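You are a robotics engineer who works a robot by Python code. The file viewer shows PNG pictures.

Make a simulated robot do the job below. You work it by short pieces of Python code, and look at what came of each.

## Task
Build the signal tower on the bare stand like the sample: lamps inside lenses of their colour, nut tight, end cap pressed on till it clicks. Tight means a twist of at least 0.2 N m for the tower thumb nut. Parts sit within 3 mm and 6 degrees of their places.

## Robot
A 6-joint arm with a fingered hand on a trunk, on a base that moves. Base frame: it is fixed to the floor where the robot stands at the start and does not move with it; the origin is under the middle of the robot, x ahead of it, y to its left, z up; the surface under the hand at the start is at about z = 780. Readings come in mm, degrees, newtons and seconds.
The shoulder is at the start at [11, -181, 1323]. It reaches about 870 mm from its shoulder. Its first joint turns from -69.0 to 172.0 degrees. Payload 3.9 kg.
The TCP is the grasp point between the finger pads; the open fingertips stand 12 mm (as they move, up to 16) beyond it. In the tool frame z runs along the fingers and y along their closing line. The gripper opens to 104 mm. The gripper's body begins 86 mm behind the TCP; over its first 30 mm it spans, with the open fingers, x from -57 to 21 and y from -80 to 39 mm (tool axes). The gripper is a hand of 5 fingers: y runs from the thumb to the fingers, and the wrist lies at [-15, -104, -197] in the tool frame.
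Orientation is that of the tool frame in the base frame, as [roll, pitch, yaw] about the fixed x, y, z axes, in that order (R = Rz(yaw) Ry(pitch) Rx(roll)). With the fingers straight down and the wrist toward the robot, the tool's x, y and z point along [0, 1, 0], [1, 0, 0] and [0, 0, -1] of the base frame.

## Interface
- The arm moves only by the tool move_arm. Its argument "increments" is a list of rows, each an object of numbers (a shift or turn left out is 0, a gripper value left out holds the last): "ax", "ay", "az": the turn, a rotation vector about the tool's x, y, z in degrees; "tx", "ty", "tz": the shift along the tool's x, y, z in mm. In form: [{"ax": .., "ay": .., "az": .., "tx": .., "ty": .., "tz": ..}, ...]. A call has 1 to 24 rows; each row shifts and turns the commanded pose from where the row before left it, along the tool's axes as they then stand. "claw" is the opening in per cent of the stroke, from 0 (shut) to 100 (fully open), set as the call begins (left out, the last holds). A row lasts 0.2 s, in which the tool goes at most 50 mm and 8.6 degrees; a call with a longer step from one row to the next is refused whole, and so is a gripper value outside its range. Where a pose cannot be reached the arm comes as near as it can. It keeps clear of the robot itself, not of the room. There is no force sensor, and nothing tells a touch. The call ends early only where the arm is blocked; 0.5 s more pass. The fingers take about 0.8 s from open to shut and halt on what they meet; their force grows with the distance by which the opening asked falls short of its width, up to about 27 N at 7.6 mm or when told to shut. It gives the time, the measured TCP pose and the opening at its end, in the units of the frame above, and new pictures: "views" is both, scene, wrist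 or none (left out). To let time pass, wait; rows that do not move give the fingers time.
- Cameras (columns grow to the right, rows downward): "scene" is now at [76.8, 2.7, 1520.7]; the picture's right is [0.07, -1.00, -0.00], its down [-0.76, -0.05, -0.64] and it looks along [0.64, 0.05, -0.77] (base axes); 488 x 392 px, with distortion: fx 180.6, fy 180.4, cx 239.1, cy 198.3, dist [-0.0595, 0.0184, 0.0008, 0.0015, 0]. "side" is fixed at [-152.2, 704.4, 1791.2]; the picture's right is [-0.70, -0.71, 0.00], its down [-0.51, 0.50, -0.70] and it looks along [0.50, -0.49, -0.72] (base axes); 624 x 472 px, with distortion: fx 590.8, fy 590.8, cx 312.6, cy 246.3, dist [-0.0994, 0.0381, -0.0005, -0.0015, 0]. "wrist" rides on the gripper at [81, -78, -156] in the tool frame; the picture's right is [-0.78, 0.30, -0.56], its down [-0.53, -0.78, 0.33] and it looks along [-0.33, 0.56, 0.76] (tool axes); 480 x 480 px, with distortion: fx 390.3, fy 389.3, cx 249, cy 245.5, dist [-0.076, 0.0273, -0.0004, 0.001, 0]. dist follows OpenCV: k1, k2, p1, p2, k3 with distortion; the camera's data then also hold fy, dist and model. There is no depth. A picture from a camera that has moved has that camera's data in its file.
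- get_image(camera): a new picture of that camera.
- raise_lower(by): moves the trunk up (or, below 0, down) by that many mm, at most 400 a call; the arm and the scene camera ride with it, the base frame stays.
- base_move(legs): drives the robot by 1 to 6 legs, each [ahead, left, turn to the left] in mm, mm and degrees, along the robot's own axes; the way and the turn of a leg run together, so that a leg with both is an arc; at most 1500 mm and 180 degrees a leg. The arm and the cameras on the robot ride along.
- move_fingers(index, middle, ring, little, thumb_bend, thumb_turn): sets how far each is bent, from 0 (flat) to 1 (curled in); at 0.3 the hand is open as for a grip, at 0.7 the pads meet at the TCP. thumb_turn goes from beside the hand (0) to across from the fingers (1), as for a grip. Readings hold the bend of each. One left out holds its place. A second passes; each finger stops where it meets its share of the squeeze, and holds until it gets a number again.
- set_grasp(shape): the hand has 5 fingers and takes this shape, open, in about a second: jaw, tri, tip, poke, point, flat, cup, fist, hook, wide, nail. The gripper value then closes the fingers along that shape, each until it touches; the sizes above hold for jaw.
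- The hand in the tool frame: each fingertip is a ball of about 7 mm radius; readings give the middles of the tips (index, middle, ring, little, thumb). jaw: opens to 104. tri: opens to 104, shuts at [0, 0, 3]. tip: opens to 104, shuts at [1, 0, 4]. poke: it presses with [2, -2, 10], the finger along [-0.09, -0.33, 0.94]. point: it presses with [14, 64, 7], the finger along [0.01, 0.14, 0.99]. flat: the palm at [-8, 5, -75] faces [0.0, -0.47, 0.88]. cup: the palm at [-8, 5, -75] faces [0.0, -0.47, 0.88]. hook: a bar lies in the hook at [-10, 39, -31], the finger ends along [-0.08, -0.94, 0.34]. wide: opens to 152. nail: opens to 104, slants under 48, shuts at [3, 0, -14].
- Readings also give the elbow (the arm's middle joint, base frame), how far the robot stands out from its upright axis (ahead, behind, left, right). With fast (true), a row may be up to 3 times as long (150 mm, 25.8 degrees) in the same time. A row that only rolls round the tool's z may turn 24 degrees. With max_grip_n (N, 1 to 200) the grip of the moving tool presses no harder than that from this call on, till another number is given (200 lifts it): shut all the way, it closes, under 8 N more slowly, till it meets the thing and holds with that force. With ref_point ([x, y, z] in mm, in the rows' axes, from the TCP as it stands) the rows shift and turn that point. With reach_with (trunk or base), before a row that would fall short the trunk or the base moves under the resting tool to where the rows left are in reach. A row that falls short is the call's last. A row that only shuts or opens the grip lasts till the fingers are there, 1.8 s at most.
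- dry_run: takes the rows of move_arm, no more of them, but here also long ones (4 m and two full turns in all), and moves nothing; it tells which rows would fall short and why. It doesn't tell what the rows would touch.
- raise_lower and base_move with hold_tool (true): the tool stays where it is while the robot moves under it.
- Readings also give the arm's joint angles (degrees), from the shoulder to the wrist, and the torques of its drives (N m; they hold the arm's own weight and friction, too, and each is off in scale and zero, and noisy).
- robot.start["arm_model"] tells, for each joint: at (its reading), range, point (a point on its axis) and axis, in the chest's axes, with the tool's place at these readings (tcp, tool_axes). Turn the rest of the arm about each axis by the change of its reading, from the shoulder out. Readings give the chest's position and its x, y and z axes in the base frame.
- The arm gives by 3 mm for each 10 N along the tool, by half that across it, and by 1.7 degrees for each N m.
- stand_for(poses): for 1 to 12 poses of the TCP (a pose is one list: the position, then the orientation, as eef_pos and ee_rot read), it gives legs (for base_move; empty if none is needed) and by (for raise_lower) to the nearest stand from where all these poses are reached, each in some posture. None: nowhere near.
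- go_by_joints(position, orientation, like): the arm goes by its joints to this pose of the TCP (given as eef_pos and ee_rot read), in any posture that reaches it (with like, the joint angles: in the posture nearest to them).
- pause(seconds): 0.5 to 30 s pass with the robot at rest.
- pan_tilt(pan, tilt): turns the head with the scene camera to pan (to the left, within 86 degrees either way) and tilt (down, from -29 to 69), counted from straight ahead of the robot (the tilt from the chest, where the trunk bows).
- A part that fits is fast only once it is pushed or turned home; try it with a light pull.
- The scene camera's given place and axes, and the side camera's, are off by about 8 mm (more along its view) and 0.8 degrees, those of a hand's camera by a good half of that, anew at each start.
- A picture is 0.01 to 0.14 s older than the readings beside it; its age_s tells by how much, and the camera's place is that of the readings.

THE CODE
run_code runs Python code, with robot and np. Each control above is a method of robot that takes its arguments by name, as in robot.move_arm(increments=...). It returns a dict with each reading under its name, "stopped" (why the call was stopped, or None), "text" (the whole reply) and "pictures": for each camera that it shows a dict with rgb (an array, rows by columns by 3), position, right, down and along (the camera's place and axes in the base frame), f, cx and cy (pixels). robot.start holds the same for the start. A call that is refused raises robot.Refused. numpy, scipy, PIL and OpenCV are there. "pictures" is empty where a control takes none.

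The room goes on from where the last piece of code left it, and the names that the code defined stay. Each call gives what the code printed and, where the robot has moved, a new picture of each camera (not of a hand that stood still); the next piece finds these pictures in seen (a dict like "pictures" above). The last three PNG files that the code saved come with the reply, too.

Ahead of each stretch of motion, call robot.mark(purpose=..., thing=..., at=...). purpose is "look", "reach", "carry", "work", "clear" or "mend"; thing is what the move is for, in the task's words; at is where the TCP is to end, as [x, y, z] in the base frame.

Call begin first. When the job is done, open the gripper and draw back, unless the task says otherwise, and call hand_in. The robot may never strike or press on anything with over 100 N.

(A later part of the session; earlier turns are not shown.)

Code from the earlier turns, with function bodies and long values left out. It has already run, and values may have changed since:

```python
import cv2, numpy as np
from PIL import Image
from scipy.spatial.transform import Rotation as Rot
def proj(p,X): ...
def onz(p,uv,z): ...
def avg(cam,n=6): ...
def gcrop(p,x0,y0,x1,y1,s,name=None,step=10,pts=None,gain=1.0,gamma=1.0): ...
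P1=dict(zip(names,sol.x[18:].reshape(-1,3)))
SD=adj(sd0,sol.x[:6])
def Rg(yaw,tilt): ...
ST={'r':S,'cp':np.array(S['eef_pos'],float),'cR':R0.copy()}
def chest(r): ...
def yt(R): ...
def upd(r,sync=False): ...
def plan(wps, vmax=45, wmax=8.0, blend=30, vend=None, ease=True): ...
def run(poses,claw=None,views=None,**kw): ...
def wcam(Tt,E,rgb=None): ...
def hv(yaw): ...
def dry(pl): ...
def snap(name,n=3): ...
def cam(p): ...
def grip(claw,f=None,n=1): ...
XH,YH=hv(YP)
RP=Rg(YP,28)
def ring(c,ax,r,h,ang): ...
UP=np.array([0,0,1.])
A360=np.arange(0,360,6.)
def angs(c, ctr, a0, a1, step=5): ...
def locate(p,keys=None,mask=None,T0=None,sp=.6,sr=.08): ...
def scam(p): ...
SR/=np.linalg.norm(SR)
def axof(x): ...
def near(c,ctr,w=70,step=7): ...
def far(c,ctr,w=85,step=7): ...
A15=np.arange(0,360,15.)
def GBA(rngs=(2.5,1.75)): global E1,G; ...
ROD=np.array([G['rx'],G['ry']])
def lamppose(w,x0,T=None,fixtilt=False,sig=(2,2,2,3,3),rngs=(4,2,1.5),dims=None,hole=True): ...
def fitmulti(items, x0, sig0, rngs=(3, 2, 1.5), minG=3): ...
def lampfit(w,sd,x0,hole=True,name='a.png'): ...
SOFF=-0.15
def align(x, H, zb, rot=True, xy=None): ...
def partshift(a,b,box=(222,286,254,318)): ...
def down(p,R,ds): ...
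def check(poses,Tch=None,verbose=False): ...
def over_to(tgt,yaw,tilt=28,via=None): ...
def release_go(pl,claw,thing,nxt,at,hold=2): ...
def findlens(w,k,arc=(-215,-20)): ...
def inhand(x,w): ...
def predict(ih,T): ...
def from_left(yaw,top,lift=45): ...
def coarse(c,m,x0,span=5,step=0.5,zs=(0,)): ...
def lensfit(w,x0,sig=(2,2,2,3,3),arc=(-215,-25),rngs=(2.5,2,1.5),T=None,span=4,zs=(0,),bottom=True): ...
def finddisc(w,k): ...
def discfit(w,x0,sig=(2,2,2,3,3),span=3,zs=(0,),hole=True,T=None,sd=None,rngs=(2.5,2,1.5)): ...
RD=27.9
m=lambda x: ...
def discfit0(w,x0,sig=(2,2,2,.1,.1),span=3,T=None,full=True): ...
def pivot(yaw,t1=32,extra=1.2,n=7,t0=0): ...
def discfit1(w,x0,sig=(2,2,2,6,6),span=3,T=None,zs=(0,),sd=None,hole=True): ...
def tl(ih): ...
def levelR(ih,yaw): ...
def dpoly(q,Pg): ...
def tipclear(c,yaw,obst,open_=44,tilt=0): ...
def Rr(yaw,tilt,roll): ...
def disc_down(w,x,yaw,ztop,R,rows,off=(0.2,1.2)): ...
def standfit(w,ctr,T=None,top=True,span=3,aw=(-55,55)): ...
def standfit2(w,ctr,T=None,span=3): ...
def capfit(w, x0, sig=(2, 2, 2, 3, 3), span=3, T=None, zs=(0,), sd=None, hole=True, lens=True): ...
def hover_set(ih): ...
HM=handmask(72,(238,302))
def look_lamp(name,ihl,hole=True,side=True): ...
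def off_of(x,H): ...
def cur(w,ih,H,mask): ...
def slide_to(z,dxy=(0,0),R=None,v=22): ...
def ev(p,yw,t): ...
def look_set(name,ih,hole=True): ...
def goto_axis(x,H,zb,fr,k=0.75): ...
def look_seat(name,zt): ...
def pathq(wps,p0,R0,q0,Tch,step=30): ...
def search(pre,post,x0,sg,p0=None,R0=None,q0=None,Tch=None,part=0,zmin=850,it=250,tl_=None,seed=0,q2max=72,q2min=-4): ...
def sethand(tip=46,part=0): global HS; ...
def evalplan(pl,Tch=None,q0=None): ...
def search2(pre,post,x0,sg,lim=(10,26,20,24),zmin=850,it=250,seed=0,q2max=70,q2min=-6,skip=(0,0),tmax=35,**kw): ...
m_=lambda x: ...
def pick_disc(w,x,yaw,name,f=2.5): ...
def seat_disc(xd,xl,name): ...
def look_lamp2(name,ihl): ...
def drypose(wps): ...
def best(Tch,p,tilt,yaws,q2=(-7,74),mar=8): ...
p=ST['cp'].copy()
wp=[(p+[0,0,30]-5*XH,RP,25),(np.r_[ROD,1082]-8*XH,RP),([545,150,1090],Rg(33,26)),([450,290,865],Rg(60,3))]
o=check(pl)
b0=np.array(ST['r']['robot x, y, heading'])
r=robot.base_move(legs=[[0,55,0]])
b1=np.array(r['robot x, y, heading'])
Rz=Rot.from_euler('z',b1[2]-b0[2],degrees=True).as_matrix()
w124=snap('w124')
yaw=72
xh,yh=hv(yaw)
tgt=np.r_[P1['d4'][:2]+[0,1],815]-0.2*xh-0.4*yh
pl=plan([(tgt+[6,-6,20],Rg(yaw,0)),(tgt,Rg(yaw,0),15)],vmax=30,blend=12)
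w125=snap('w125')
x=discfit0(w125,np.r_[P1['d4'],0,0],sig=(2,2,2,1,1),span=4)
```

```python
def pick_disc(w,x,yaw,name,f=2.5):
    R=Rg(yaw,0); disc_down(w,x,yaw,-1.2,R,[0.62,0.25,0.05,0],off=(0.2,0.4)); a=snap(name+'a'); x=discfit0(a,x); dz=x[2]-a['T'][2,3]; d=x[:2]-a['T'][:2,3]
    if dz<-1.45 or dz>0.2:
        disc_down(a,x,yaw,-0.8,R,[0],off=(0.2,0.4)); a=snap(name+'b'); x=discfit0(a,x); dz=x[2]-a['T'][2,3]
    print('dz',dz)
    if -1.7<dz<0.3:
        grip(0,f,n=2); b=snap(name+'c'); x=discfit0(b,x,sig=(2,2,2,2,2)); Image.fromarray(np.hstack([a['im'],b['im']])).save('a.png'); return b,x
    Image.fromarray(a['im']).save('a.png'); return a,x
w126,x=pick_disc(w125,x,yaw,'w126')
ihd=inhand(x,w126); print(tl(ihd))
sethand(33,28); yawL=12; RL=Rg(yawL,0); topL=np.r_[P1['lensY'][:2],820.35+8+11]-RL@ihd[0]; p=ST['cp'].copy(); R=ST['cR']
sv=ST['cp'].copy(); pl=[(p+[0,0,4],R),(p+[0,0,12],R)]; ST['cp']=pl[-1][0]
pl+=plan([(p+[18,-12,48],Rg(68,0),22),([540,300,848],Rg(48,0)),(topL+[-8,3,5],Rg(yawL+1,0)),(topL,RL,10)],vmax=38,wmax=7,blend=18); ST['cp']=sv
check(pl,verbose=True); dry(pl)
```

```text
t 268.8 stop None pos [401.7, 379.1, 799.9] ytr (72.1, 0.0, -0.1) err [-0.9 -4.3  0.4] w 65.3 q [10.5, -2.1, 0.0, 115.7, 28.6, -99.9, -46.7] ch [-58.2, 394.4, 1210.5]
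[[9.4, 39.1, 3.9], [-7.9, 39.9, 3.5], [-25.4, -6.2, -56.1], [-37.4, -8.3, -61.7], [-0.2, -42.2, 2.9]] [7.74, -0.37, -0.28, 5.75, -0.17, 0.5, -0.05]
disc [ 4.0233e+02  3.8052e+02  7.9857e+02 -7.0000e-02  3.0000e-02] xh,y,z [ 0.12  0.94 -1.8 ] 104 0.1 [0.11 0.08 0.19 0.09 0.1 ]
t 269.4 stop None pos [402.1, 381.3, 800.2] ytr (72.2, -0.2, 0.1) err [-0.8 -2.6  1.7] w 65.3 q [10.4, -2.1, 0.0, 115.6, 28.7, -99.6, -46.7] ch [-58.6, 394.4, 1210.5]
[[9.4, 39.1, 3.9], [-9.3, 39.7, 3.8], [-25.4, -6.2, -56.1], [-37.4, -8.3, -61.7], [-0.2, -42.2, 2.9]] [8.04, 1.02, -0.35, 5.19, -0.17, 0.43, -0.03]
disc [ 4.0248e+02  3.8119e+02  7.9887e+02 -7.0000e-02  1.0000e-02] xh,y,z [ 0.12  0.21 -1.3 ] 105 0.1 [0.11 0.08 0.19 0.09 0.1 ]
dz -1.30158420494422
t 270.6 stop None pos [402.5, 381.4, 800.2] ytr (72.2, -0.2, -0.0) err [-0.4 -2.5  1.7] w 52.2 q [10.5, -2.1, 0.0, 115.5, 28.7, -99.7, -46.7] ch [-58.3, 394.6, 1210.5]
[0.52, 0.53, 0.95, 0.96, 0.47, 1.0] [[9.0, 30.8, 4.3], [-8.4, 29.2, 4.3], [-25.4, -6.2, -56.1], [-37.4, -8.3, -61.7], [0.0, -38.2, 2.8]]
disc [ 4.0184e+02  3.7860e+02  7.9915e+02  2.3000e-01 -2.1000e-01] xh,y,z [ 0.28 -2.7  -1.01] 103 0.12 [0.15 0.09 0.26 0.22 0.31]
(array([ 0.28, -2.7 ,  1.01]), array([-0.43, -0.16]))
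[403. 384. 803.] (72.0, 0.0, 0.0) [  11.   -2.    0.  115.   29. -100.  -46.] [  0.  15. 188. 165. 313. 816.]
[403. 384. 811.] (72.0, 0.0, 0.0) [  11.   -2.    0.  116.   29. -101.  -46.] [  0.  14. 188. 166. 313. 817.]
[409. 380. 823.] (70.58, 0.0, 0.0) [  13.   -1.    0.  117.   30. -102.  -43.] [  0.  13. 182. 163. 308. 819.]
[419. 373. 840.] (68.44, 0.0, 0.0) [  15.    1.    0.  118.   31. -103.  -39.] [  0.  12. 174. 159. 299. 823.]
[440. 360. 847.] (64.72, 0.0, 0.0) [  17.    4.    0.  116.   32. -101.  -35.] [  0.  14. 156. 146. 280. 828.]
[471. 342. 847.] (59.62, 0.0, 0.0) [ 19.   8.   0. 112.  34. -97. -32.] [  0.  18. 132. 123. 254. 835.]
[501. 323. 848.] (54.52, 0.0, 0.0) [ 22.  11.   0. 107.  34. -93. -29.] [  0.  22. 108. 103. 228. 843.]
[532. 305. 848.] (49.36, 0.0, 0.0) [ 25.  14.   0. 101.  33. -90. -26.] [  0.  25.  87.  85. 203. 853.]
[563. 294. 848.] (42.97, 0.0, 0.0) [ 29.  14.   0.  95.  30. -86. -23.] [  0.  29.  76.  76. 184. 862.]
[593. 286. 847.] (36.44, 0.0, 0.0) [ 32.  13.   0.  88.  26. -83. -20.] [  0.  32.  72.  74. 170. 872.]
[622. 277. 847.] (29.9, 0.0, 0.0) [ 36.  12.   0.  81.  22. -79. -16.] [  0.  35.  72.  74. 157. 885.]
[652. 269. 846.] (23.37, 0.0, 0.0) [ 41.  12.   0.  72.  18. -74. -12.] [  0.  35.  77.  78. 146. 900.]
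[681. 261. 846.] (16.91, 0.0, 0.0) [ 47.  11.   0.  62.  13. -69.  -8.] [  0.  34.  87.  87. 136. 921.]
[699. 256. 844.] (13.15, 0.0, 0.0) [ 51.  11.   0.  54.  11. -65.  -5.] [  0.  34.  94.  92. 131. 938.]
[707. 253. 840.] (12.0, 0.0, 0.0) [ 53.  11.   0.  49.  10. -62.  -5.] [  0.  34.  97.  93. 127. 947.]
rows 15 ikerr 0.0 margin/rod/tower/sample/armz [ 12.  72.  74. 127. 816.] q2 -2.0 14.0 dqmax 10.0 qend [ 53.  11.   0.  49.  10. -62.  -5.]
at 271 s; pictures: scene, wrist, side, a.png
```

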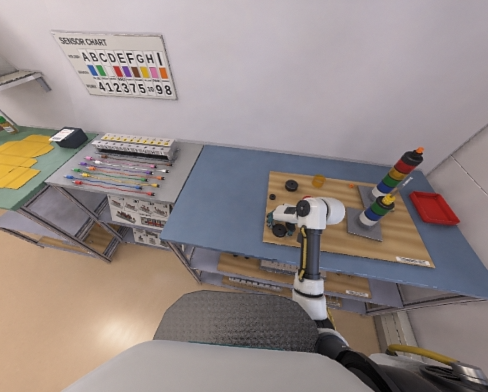

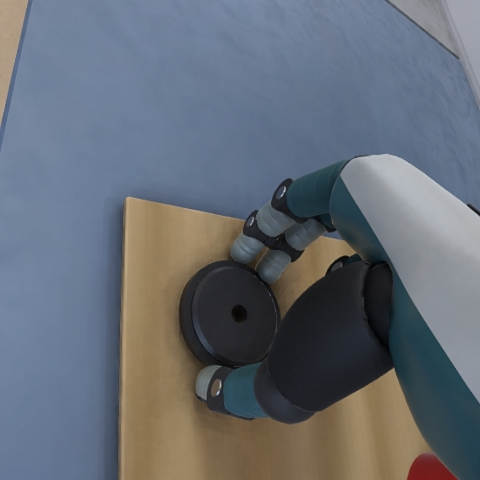

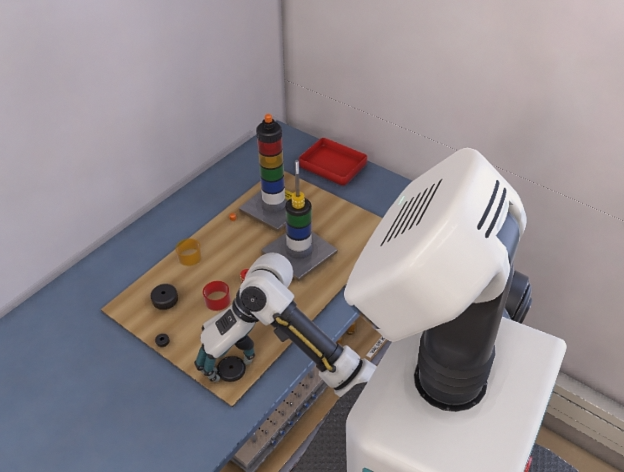

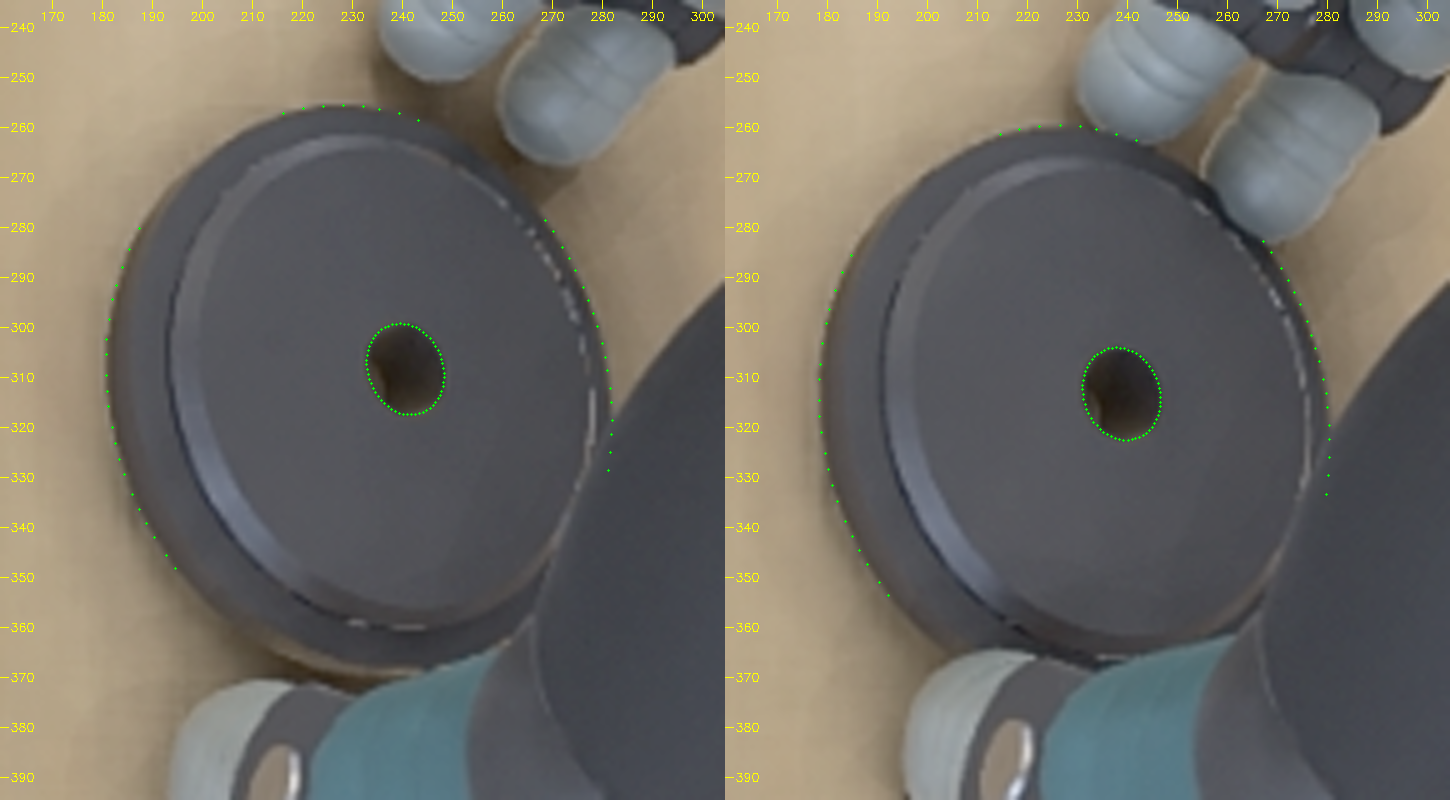

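```python
ST['cp']=ST['cp']+[-1.5,-2.8,0]
R=ST['cR']; run([(ST['cp']+[0,0,1.1],R)]*2)
w127=snap('w127'); x=discfit0(w127,x,sig=(2,2,2,1,1)); print(ST['r']['fingertips'],ST['r']['joint torques']); Image.fromarray(np.hstack([w126['im'],w127['im']])).save('a.png')
```

```text
t 271.1 stop None pos [402.4, 381.2, 800.4] ytr (72.1, -0.1, -0.0) err [1.  0.1 0.8] w 50.1 q [10.5, -2.1, 0.0, 115.7, 28.6, -99.7, -46.7] ch [-58.1, 394.5, 1210.5]
disc [ 4.0241e+02  3.7986e+02  7.9870e+02 -1.0000e-01 -3.0000e-02] xh,y,z [ 0.06 -1.04 -1.65] 103 0.1 [0.15 0.1  0.27 0.21 0.31]
[[9.1, 30.7, 3.6], [-8.9, 30.0, 4.7], [-24.0, -6.6, -58.9], [-37.2, -7.8, -65.7], [0.6, -36.1, 3.6]] [7.8, -0.58, -0.51, 6.28, -0.19, 0.05, 0.03]
at 271 s; pictures: scene, wrist, side, a.png
```

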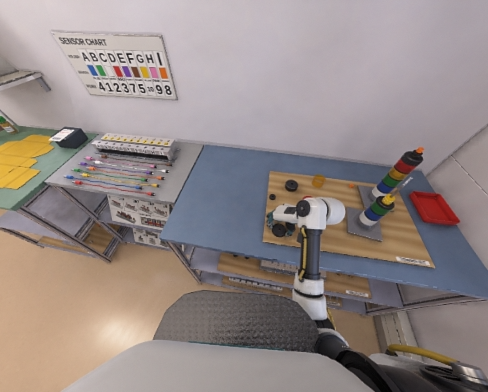

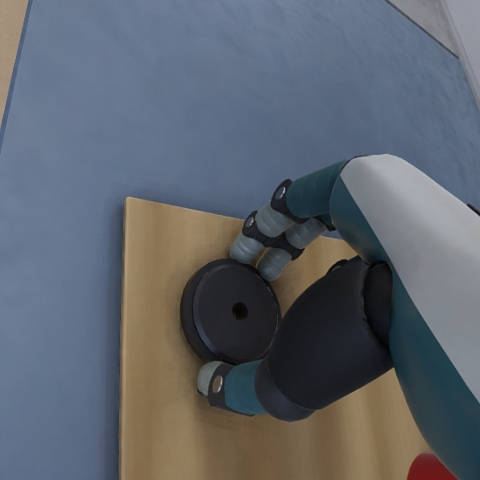

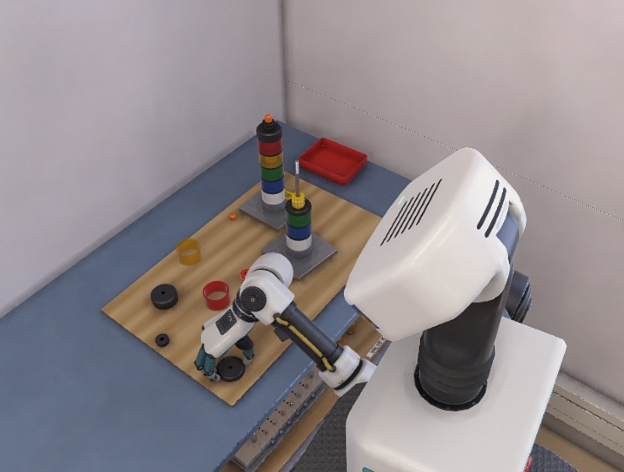

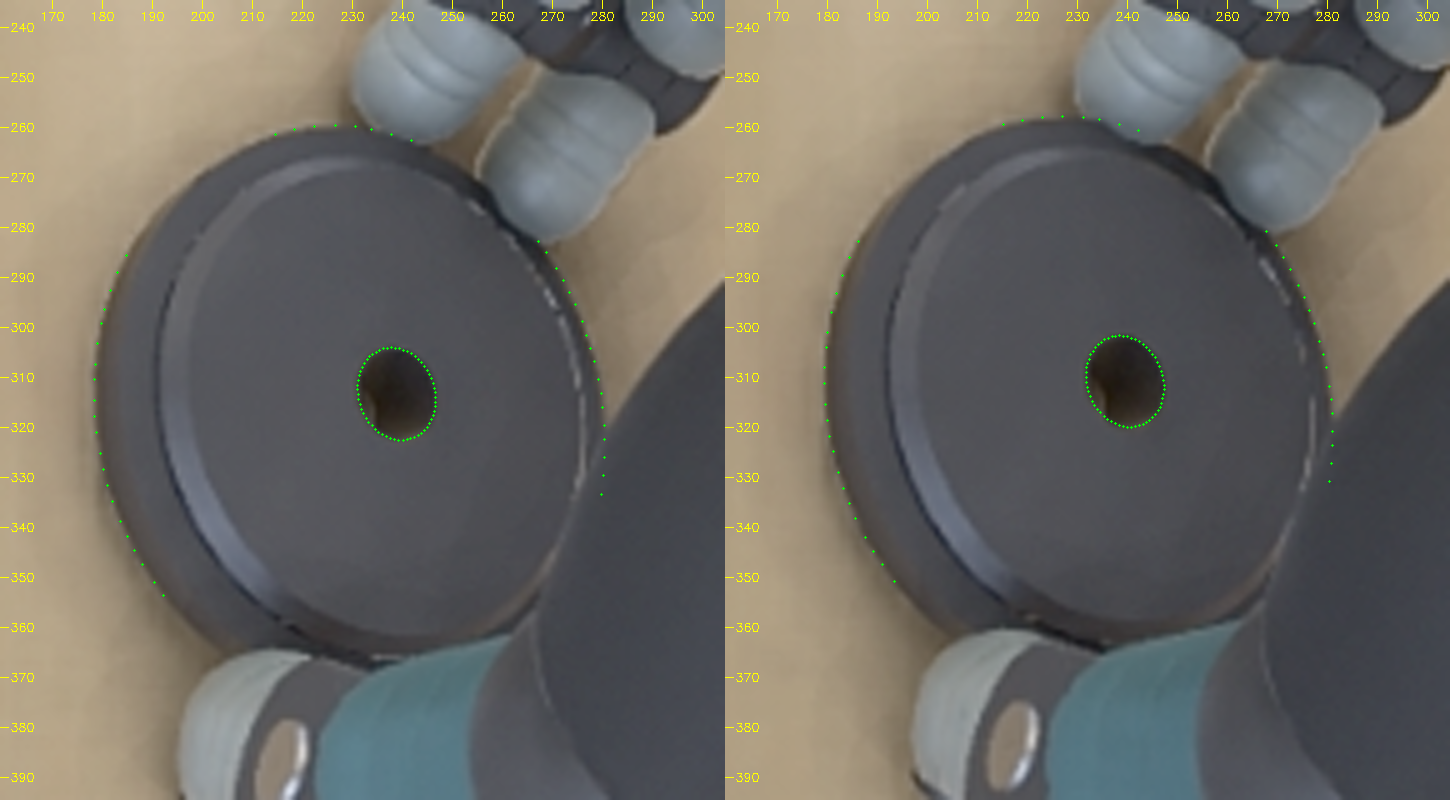

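```python
ihd=inhand(x,w127); topL=np.r_[P1['lensY'][:2],820.35+8+11]-RL@ihd[0]-[1,0,0]; p=ST['cp'].copy()
sv=ST['cp'].copy(); pl=[(p+[0,0,3],R),(p+[0,0,11],R)]; ST['cp']=pl[-1][0]
pl+=plan([(p+[18,-12,45],Rg(68,0),22),([540,300,846],Rg(48,0)),(topL+[-8,3,5],Rg(yawL+1,0)),(topL,RL,10)],vmax=38,wmax=7.3,blend=18); ST['cp']=sv
check(pl); dry(pl)
robot.mark(purpose='carry',thing='black disc onto the amber lens',at=[float(topL[0]),float(topL[1]),829.5])
run(pl); w128=snap('w128'); xd=discfit0(w128,predict(ihd,w128['T']),sig=(2,2,2,2,2)); xl=standfit2(w128,P1['lensY']); print(tl(inhand(xd,w128)))
Image.fromarray(np.hstack([w128['im'][:800],gcrop(w128,150,235,305,395,5,pts=np.vstack([w128['sp']]),gamma=.7)])).save('a.png')
```

```text
rows 14 ikerr 0.0 margin/rod/tower/sample/armz [ 12.  72.  73. 128. 815.] q2 -2.0 14.0 dqmax 11.0 qend [ 52.  11.   0.  51.  10. -63.  -4.]
t 274.3 stop None pos [706.2, 255.4, 837.5] ytr (12.2, 0.2, -0.2) err [ 1.7  2.2 -3.5] w 49.5 q [51.5, 10.2, 0.0, 51.8, 9.5, -63.5, -4.4] ch [-56.5, 393.4, 1210.9]
disc [704.58 254.55 837.36   1.44  -3.49] xh,y,z [ 0.02 -1.55 -1.15] 99 0.09 [0.16 0.09 0.28 0.26 0.25]
lens at [704.49 253.68 820.37] [-0.01  0.68  0.02] 61 0.1 [0.15 0.13 0.42]
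(array([ 0.02, -1.55,  1.15]), array([-3.54,  0.55]))
at 274 s; pictures: scene, wrist, side, a.png
```

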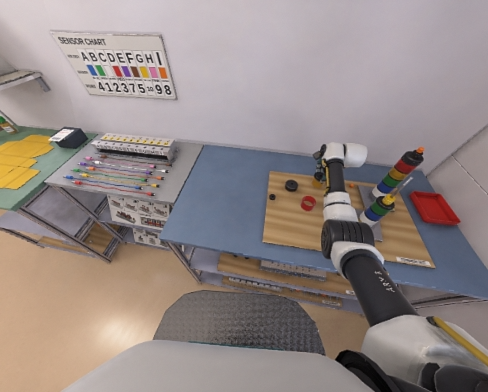

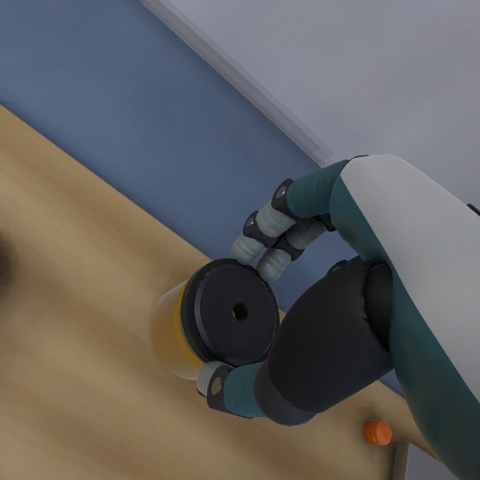

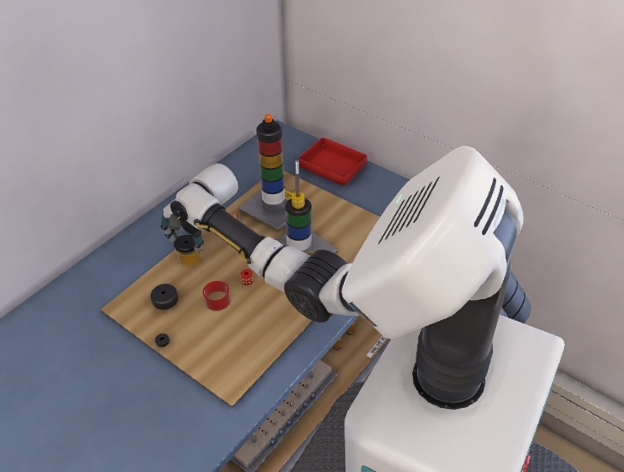

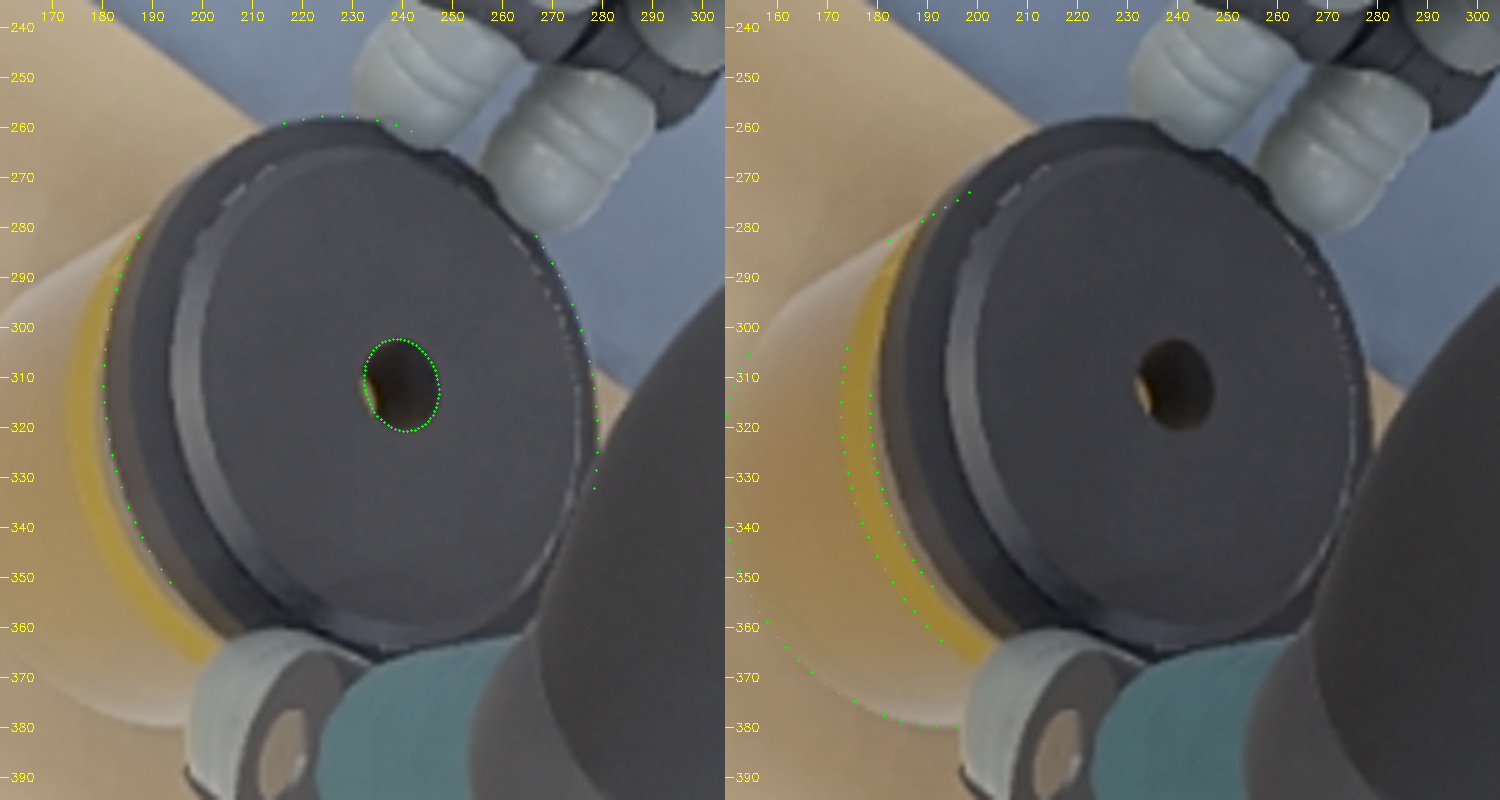

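```python
w129,x,d=seat_disc(xd,xl,'w129'); sethand(46)
if np.linalg.norm(d[:2])<2 and d[2]<10.5:
    yaw=-22; ctr=x[:2].copy(); xh,yh=hv(yaw); tgt=np.r_[ctr,811.5]-2.0*xh+0.0*yh-[1.0,0.8,0]
    pl=plan([(tgt+[0,0,11],Rg(-5,12)),(tgt,Rg(yaw,28))],vmax=15,wmax=7,blend=20); check(pl); dry(pl)
    robot.mark(purpose='clear',thing='black disc',at=[float(v) for v in ST['cp']]); grip(72)
    robot.mark(purpose='reach',thing='amber lens with its disc',at=[float(v) for v in tgt]); run(pl)
    w130=snap('w130'); x=capfit(w130,np.r_[ctr,828,0,0],span=4); Image.fromarray(w130['im']).save('b.png')
```

```text
t 275.5 stop None pos [708.4, 253.2, 832.2] ytr (12.33, -3.7, 0.5) err [4.1 0.7 0. ] w 49.5 q [51.0, 8.9, 0.0, 50.8, 4.8, -61.3, -4.3] ch [-56.6, 393.5, 1210.9]
disc [7.0676e+02 2.5286e+02 8.3025e+02 7.0000e-02 1.2000e-01] xh,y,z [-0.17 -1.41 -1.4 ] 98 0.1 [0.17 0.11 0.28 0.27 0.24]
disc-lens [ 1.57 -0.03  9.89]
rows 8 ikerr 0.0 margin/rod/tower/sample/armz [ 33.  56.  33. 120. 898.] q2 9.0 13.0 dqmax 7.0 qend [ 41.  13.   0.  59.  12. -52.  39.]
t 277.1 stop None pos [708.1, 252.9, 831.8] ytr (12.33, -3.7, 0.5) err [ 3.8  0.4 -0.4] w 73.1 q [50.9, 9.0, 0.0, 50.9, 4.9, -61.3, -4.3] ch [-56.7, 393.4, 1210.9]
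[0.41, 0.41, 0.95, 0.97, 0.43, 0.99] [[9.4, 44.9, 3.7], [-8.8, 44.7, 3.4], [-25.0, -7.7, -56.0], [-36.6, -8.1, -62.4], [0.4, -46.2, 2.7]]
t 279.1 stop None pos [708.5, 251.8, 810.8] ytr (-21.7, 27.8, 0.0) err [ 3.5  1.6 -0.7] w 73.1 q [41.1, 12.6, 0.0, 58.8, 11.5, -52.3, 38.9] ch [-57.0, 393.1, 1210.9]
set [ 7.0577e+02  2.5314e+02  8.2749e+02  1.6000e-01 -0.0000e+00 -5.0000e-01] xh,y,z [ 0.09 -2.8  16.32] 121 0.11 [0.1  0.03 0.22 0.21 0.19 0.7 ] hole bottom-rod [171.08 185.89 816.49] tilt xh,y 0.06 0.15
at 279 s; pictures: scene, wrist, side, a.png, b.png
```

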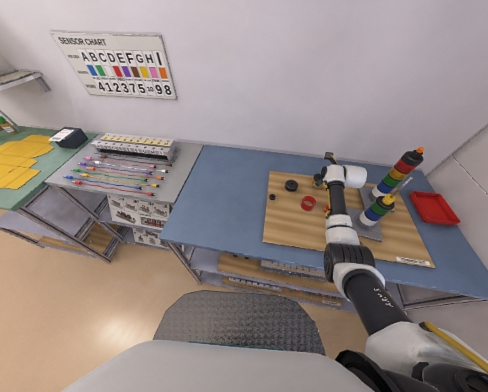

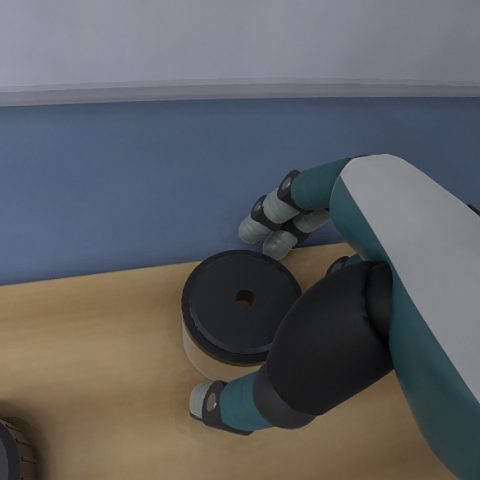

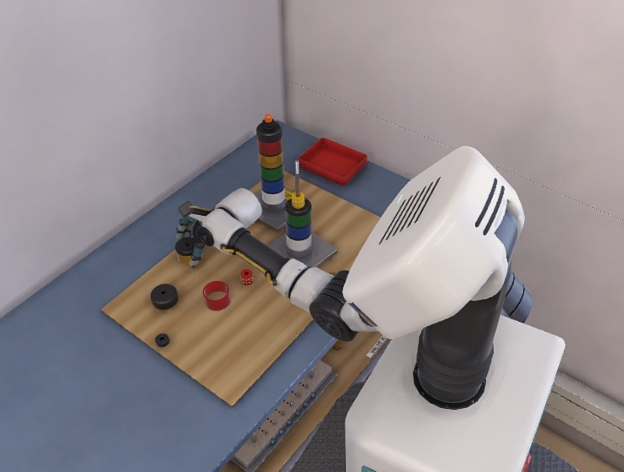

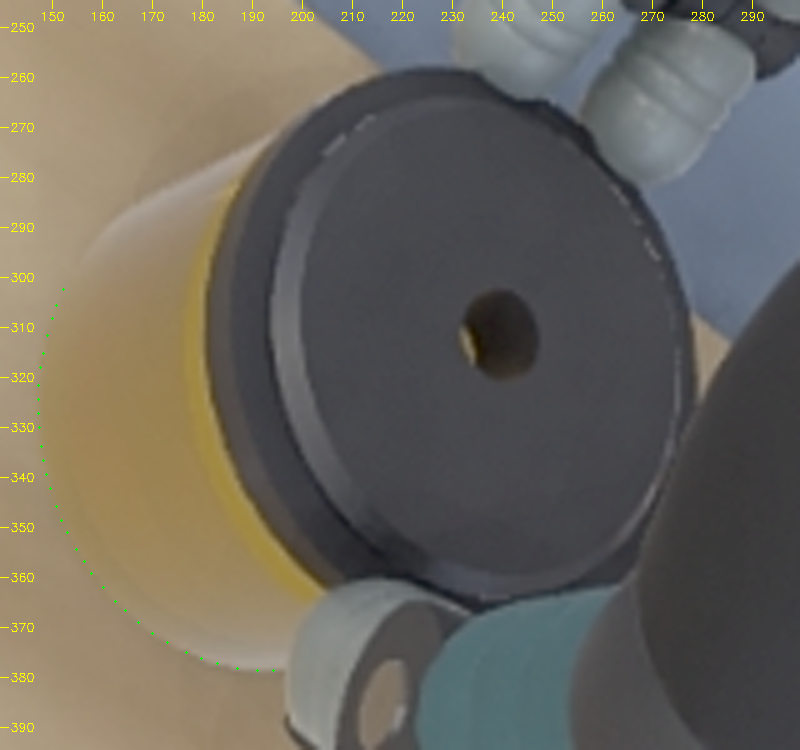

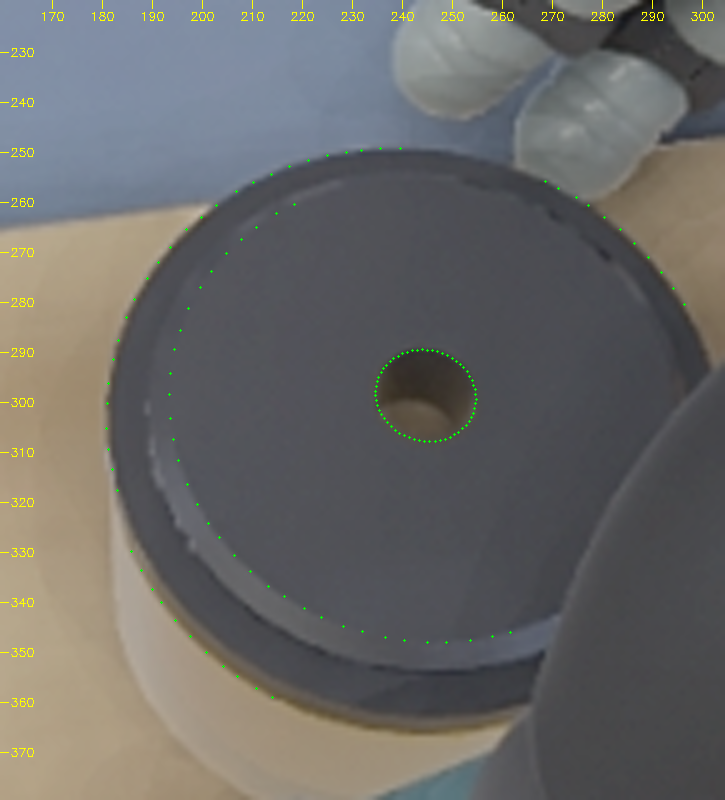

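```python
p=ST['cp']-1.9*xh-2.2*yh; run([(p,Rg(yaw,28))]); grip(0,4.5,n=2)
w131=snap('w131'); x=capfit(w131,np.r_[x[:3],0,0]); Image.fromarray(w131['im']).save('b.png'); ih=inhand(x,w131); print(tl(ih)); top=hover_set(ih)+[-0.3,0.0,1.0]; print(top)
p=ST['cp'].copy(); sethand(33,30)
wp=[(p+[-3,0,50],Rg(yaw,28),22),([630,215,1010],Rg(0,28)),([565,135,1105],Rg(22,28)),(np.r_[top[:2],1102],RP,35),(top,RP,18)]
pl=plan(wp,vmax=42); o=check(pl,verbose=True); dry(pl); sethand(46)
assert o[:,1].min()>8 and o[:-4,2].min()>15 and o[:,4].min()>25 and abs(tl(ih)[1][0]-28)<3 and 47<ST['r']['grip_width']<53
robot.mark(purpose='carry',thing='amber lens with its disc',at=[float(top[0]),float(top[1]),961.0])
run(pl); w132,x,ih2=look_set('w132',ih); print(tl(ih),tl(ih2))
```

```text
t 279.6 stop None pos [704.6, 251.4, 810.8] ytr (-21.65, 27.7, -0.09) err [ 2.3  2.1 -0.7] w 73.1 q [40.3, 12.6, 0.0, 60.0, 11.4, -52.6, 39.1] ch [-56.7, 392.8, 1211.6]
t 281.6 stop None pos [704.8, 251.3, 810.9] ytr (-21.55, 27.7, -0.09) err [ 2.5  2.  -0.6] w 50.6 q [40.4, 12.6, 0.0, 59.9, 11.5, -52.7, 39.0] ch [-56.6, 392.8, 1211.6]
[0.51, 0.51, 0.99, 1.0, 0.51, 1.0] [[8.5, 31.3, 3.5], [-9.4, 31.5, 4.0], [-25.3, -6.9, -61.6], [-35.9, -8.3, -67.6], [0.1, -34.2, 2.3]]
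set [ 7.0535e+02  2.5283e+02  8.2792e+02 -2.7000e-01  6.0000e-02 -5.0000e-01] xh,y,z [ 1.42  0.66 16.89] 128 0.1 [0.1  0.03 0.2  0.2  0.18 0.7 ] hole bottom-rod [170.74 185.56 816.92] tilt xh,y -0.05 -0.27
(array([  9.11,   0.65, -14.29]), array([27.65, -0.31]))
[ 534.06902499   65.47949984 1053.9266208 ]
[701. 249. 827.] (-22.0, 28.0, -0.0) [ 40.  13.   0.  63.  12. -55.  40.] [  0.  36.  54.  36. 123. 896.]
[699. 249. 849.] (-21.65, 28.0, 0.0) [ 40.  14.   0.  67.  12. -59.  40.] [  0.  37.  53.  44. 123. 897.]
[693. 246. 872.] (-20.07, 28.0, 0.0) [ 40.  15.   0.  72.  15. -64.  39.] [  0.  38.  46.  53. 120. 898.]
[678. 239. 907.] (-15.33, 28.0, -0.0) [ 39.  19.   0.  79.  21. -70.  36.] [  0.  42.  28.  71. 113. 903.]
[661. 230. 943.] (-9.92, 28.0, 0.0) [ 39.  23.   0.  86.  29. -77.  33.] [  0.  38.  26.  82. 106. 913.]
[644. 222. 979.] (-4.52, 28.0, -0.0) [ 40.  28.   0.  90.  37. -82.  31.] [  0.  33.  47.  97. 100. 928.]
[ 626.  209. 1014.] (1.27, 28.0, -0.0) [ 41.  34.   0.  93.  47. -87.  29.] [  0.  28.  60. 117.  92. 948.]
[ 607.  187. 1043.] (7.66, 28.0, -0.0) [ 42.  41.   0.  94.  58. -89.  26.] [  0.  26.  63. 106.  84. 974.]
[ 588.  164. 1071.] (14.12, 28.0, -0.0) [ 44.  48.   0.  93.  69. -91.  21.] [   0.   24.   68.  102.   85. 1002.]
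[ 569.  138. 1097.] (20.5, 28.0, 0.0) [ 47.  53.   0.  90.  79. -95.  15.] [   0.   20.   55.  107.   90. 1029.]
[ 553.  109. 1104.] (25.03, 28.0, -0.0) [ 47.  58.   0.  87.  86. -96.   9.] [   0.   19.   31.  105.   86. 1046.]
[ 540.   79. 1100.] (28.44, 28.0, -0.0) [ 46.  62.   0.  83.  92. -97.   2.] [   0.   18.   11.  100.   81. 1058.]
[ 535.   67. 1086.] (29.77, 28.0, -0.0) [ 43.  64.   0.  82.  94. -96.  -1.] [   0.   19.   -5.   86.   75. 1059.]
[ 534.   65. 1068.] (30.0, 28.0, 0.0) [ 40.  64.   0.  82.  95. -93.  -3.] [   0.   22.  -22.   69.   69. 1056.]
[ 534.   65. 1054.] (30.0, 28.0, 0.0) [ 38.  65.   0.  82.  96. -91.  -4.] [   0.   24.  -32.   54.   64. 1053.]
rows 15 ikerr 0.0 margin/rod/tower/sample/armz [ 18. -32.  36.  64. 896.] q2 13.0 65.0 dqmax 12.0 qend [ 38.  65.   0.  82.  96. -91.  -4.]
t 285.1 stop None pos [538.0, 66.7, 1055.1] ytr (29.89, 27.8, -0.18) err [3.9 1.2 1.2] w 48.5 q [39.3, 63.5, 0.0, 82.2, 94.2, -92.3, -2.9] ch [-56.2, 389.8, 1211.1]
locate [-0.23  0.18 -0.36 -0.06 -0.03 -0.11] n 225 med 0.07 sd [0.22 0.17 0.18] -> [ 537.98   66.73 1055.82]
bias [ 534.1   65.5 1053.9] [3.91 1.25 1.9 ] rot [-0.14 -0.08  0.02] [10.3, 12.74, -0.17, 3.15, -0.05, 0.68, -0.02]
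set [ 5.37950e+02  6.49600e+01  1.07158e+03 -3.04000e+00  9.00000e-01
 -5.00000e-01] xh,y,z [-1.52 -0.92 15.76] 36 0.32 [0.22 0.19 0.64 0.61 0.41 0.7 ] hole bottom-rod [   3.87   -2.47 1060.6 ] tilt xh,y 2.3 -2.18
(array([  9.11,   0.65, -14.29]), array([27.65, -0.31])) (array([  6.02,  -0.91, -14.64]), array([30.11, -2.18]))
at 285 s; pictures: scene, wrist, side, b.png, a.png
```

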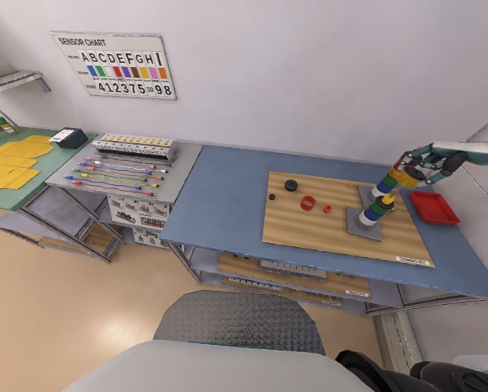

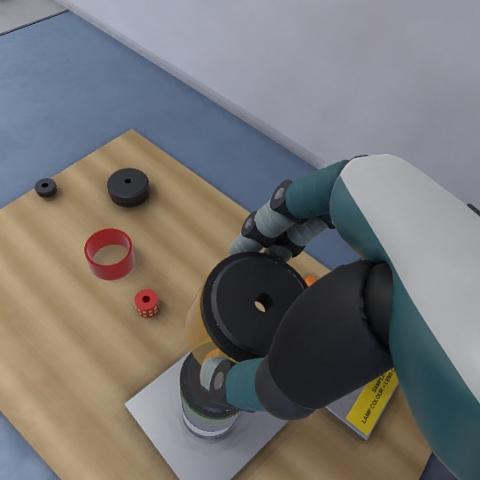

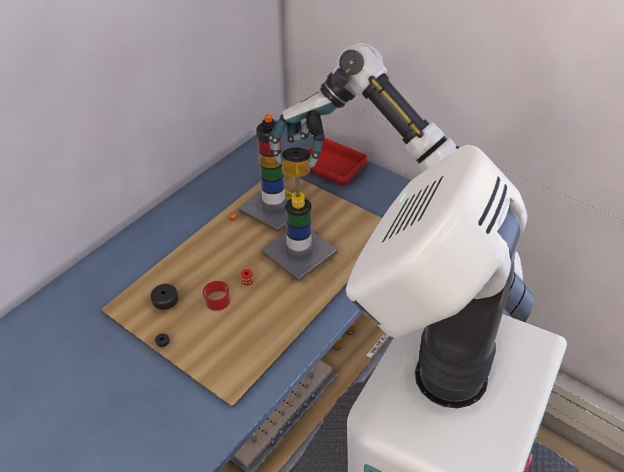

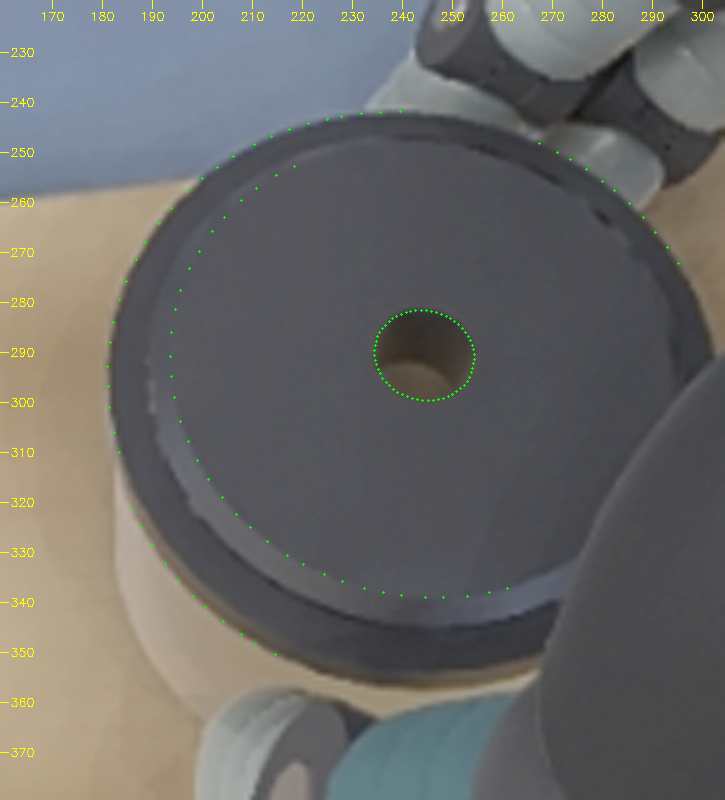

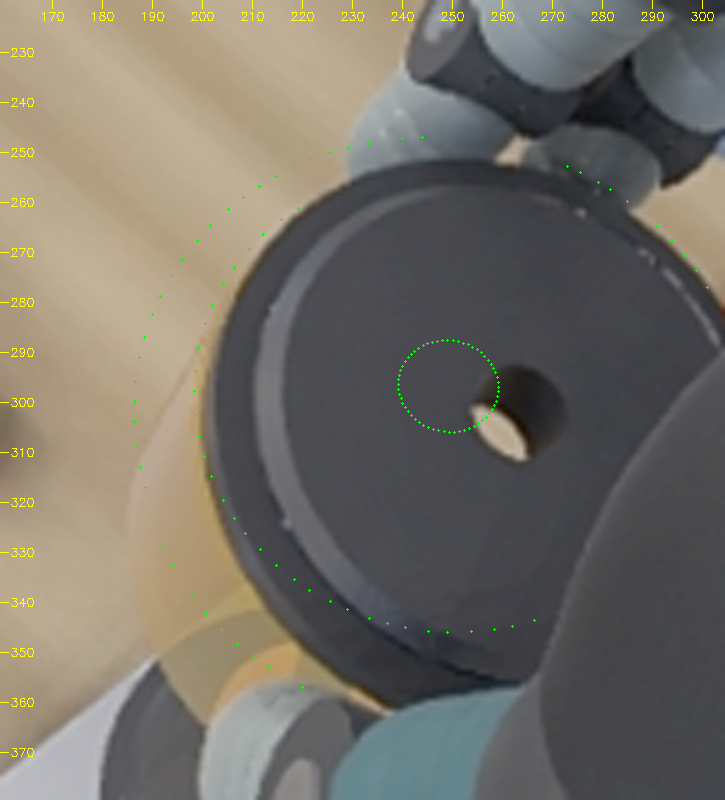

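```python
T=w132['TL']; c=wcam(T,E1,w132['rgb']); g=onz(c,(263.3,302),1068); print(g)
def capfit2(w,x0,sd=None,hole=True,sig=(2,2,3,5,5),name='a.png',rngs=(3,2,1.5)):
    T=w['TL']; c=wcam(T,E1,w['rgb']); ctr=np.array(x0[:3],float)
    A=angs(c,ctr,-195,-50,4); Ab=angs(c,ctr,118,160,4); As=angs(c,ctr,95,235,5); Al=angs(c,ctr,140,185,5)
    def m(x):
        ax=axof(x); C=x[:3]; L=[ring(C,ax,RD,-3,A[6:]),ring(C,ax,RD,-8,Ab),ring(C,ax,22.5,0,As),ring(C,ax,RD,-40,Al)]
        return L+([ring(C,ax,4.47,0,A360)] if hole else [])
    items=[(c,m,.3,1)]
    if sd is not None:
        cs=scam(sd); An=near(cs,ctr,60,5); Af=far(cs,ctr,50,6)
        def ms(x):
            ax=axof(x); C=x[:3]+x[5]*np.array(SD['down'])+SOFF*SR; return [ring(C,ax,RD,-8,An),ring(C,ax,RD,-40,An),ring(C,ax,RD,-3,Af)]
        items.append((cs,ms,.3,.6))
    x,i=fitmulti(items,[*x0[:5],-0.8],[*sig,.7],rngs=rngs,minG=2); ax=axof(x); b=x[:3]-11*ax; xh,yh=hv(yt(T[:3,:3])[0]); d=x[:3]-T[:3,3]
    print('set',x.round(2).tolist(),'xh,y,z',np.round([d@xh,d@yh,d[2]],2),i['n'],round(i['med']*.3,2),'hole bottom-rod',(b-np.r_[ROD,0]).round(2).tolist(),'lens bottom',(x[:3]-40*ax-np.r_[ROD,0]).round(1).tolist(),'tilt xh,y',np.degrees(np.arcsin(ax@xh)).round(2),np.degrees(ax@yh).round(2))
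    im=gcrop(w,165,220,320,380,5,pts=proj(c,np.vstack(m(x))),gamma=.6)
    if sd is not None:
        u=proj(cs,x[:3])[0].astype(int); im=np.hstack([im,gcrop(sd,u[0]-25,u[1]-14,u[0]+25,u[1]+36,16,gamma=.6,pts=proj(cs,np.vstack(ms(x))))])
    Image.fromarray(im).save(name); return x,i
sd=avg('side',8); res_=[]
for t in (-12,-16,-20,-24):
    for ty in (-5,0):
        x0=np.r_[g,t*XH[:2]+ty*YH[:2]]; xx,i=capfit2(w132,x0,sd,rngs=(4,3,2,1.5)); res_.append((i['n']/(0.3+i['med']),xx))
xx=max(res_,key=lambda a:a[0])[1]; x,i=capfit2(w132,xx,sd); print(ST['r']['fingertips'])
```

```text
[ 542.6920448    59.84797514 1068.        ]
set [543.01, 59.88, 1067.69, 7.12, -9.81, -0.75] xh,y,z [-8.45  0.92 11.87] 192 0.17 hole bottom-rod [7.0, -5.52, 1056.93] lens bottom [3.5, -0.6, 1028.6] tilt xh,y -11.98 1.21
set [543.01, 59.87, 1067.7, 7.11, -9.82, -0.74] xh,y,z [-8.45  0.92 11.87] 192 0.17 hole bottom-rod [7.0, -5.52, 1056.94] lens bottom [3.5, -0.6, 1028.6] tilt xh,y -11.98 1.2
set [543.01, 59.88, 1067.68, 7.12, -9.81, -0.75] xh,y,z [-8.45  0.93 11.86] 192 0.17 hole bottom-rod [7.01, -5.52, 1056.93] lens bottom [3.5, -0.6, 1028.6] tilt xh,y -11.98 1.21
set [543.01, 59.88, 1067.69, 7.12, -9.81, -0.74] xh,y,z [-8.45  0.92 11.87] 192 0.17 hole bottom-rod [7.0, -5.52, 1056.93] lens bottom [3.5, -0.6, 1028.6] tilt xh,y -11.98 1.22
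set [543.01, 59.88, 1067.69, 7.12, -9.81, -0.75] xh,y,z [-8.45  0.93 11.86] 192 0.17 hole bottom-rod [7.0, -5.52, 1056.93] lens bottom [3.5, -0.6, 1028.6] tilt xh,y -11.98 1.21
set [543.01, 59.88, 1067.69, 7.11, -9.82, -0.74] xh,y,z [-8.45  0.92 11.87] 192 0.17 hole bottom-rod [7.0, -5.52, 1056.94] lens bottom [3.5, -0.6, 1028.6] tilt xh,y -11.99 1.2
set [543.01, 59.88, 1067.68, 7.12, -9.8, -0.76] xh,y,z [-8.45  0.93 11.85] 191 0.19 hole bottom-rod [7.01, -5.52, 1056.92] lens bottom [3.5, -0.6, 1028.6] tilt xh,y -11.97 1.22
set [543.01, 59.88, 1067.68, 7.12, -9.81, -0.75] xh,y,z [-8.45  0.93 11.86] 192 0.18 hole bottom-rod [7.0, -5.52, 1056.93] lens bottom [3.5, -0.6, 1028.6] tilt xh,y -11.98 1.22
set [543.01, 59.88, 1067.69, 7.13, -9.8, -0.75] xh,y,z [-8.45  0.92 11.87] 192 0.17 hole bottom-rod [7.0, -5.52, 1056.93] lens bottom [3.5, -0.6, 1028.6] tilt xh,y -11.97 1.22
[[9.0, 29.5, 4.3], [-9.4, 31.5, 4.0], [-24.7, -6.4, -64.3], [-35.8, -7.9, -67.5], [-0.1, -33.3, 2.1]]
at 285 s; pictures: a.png
```

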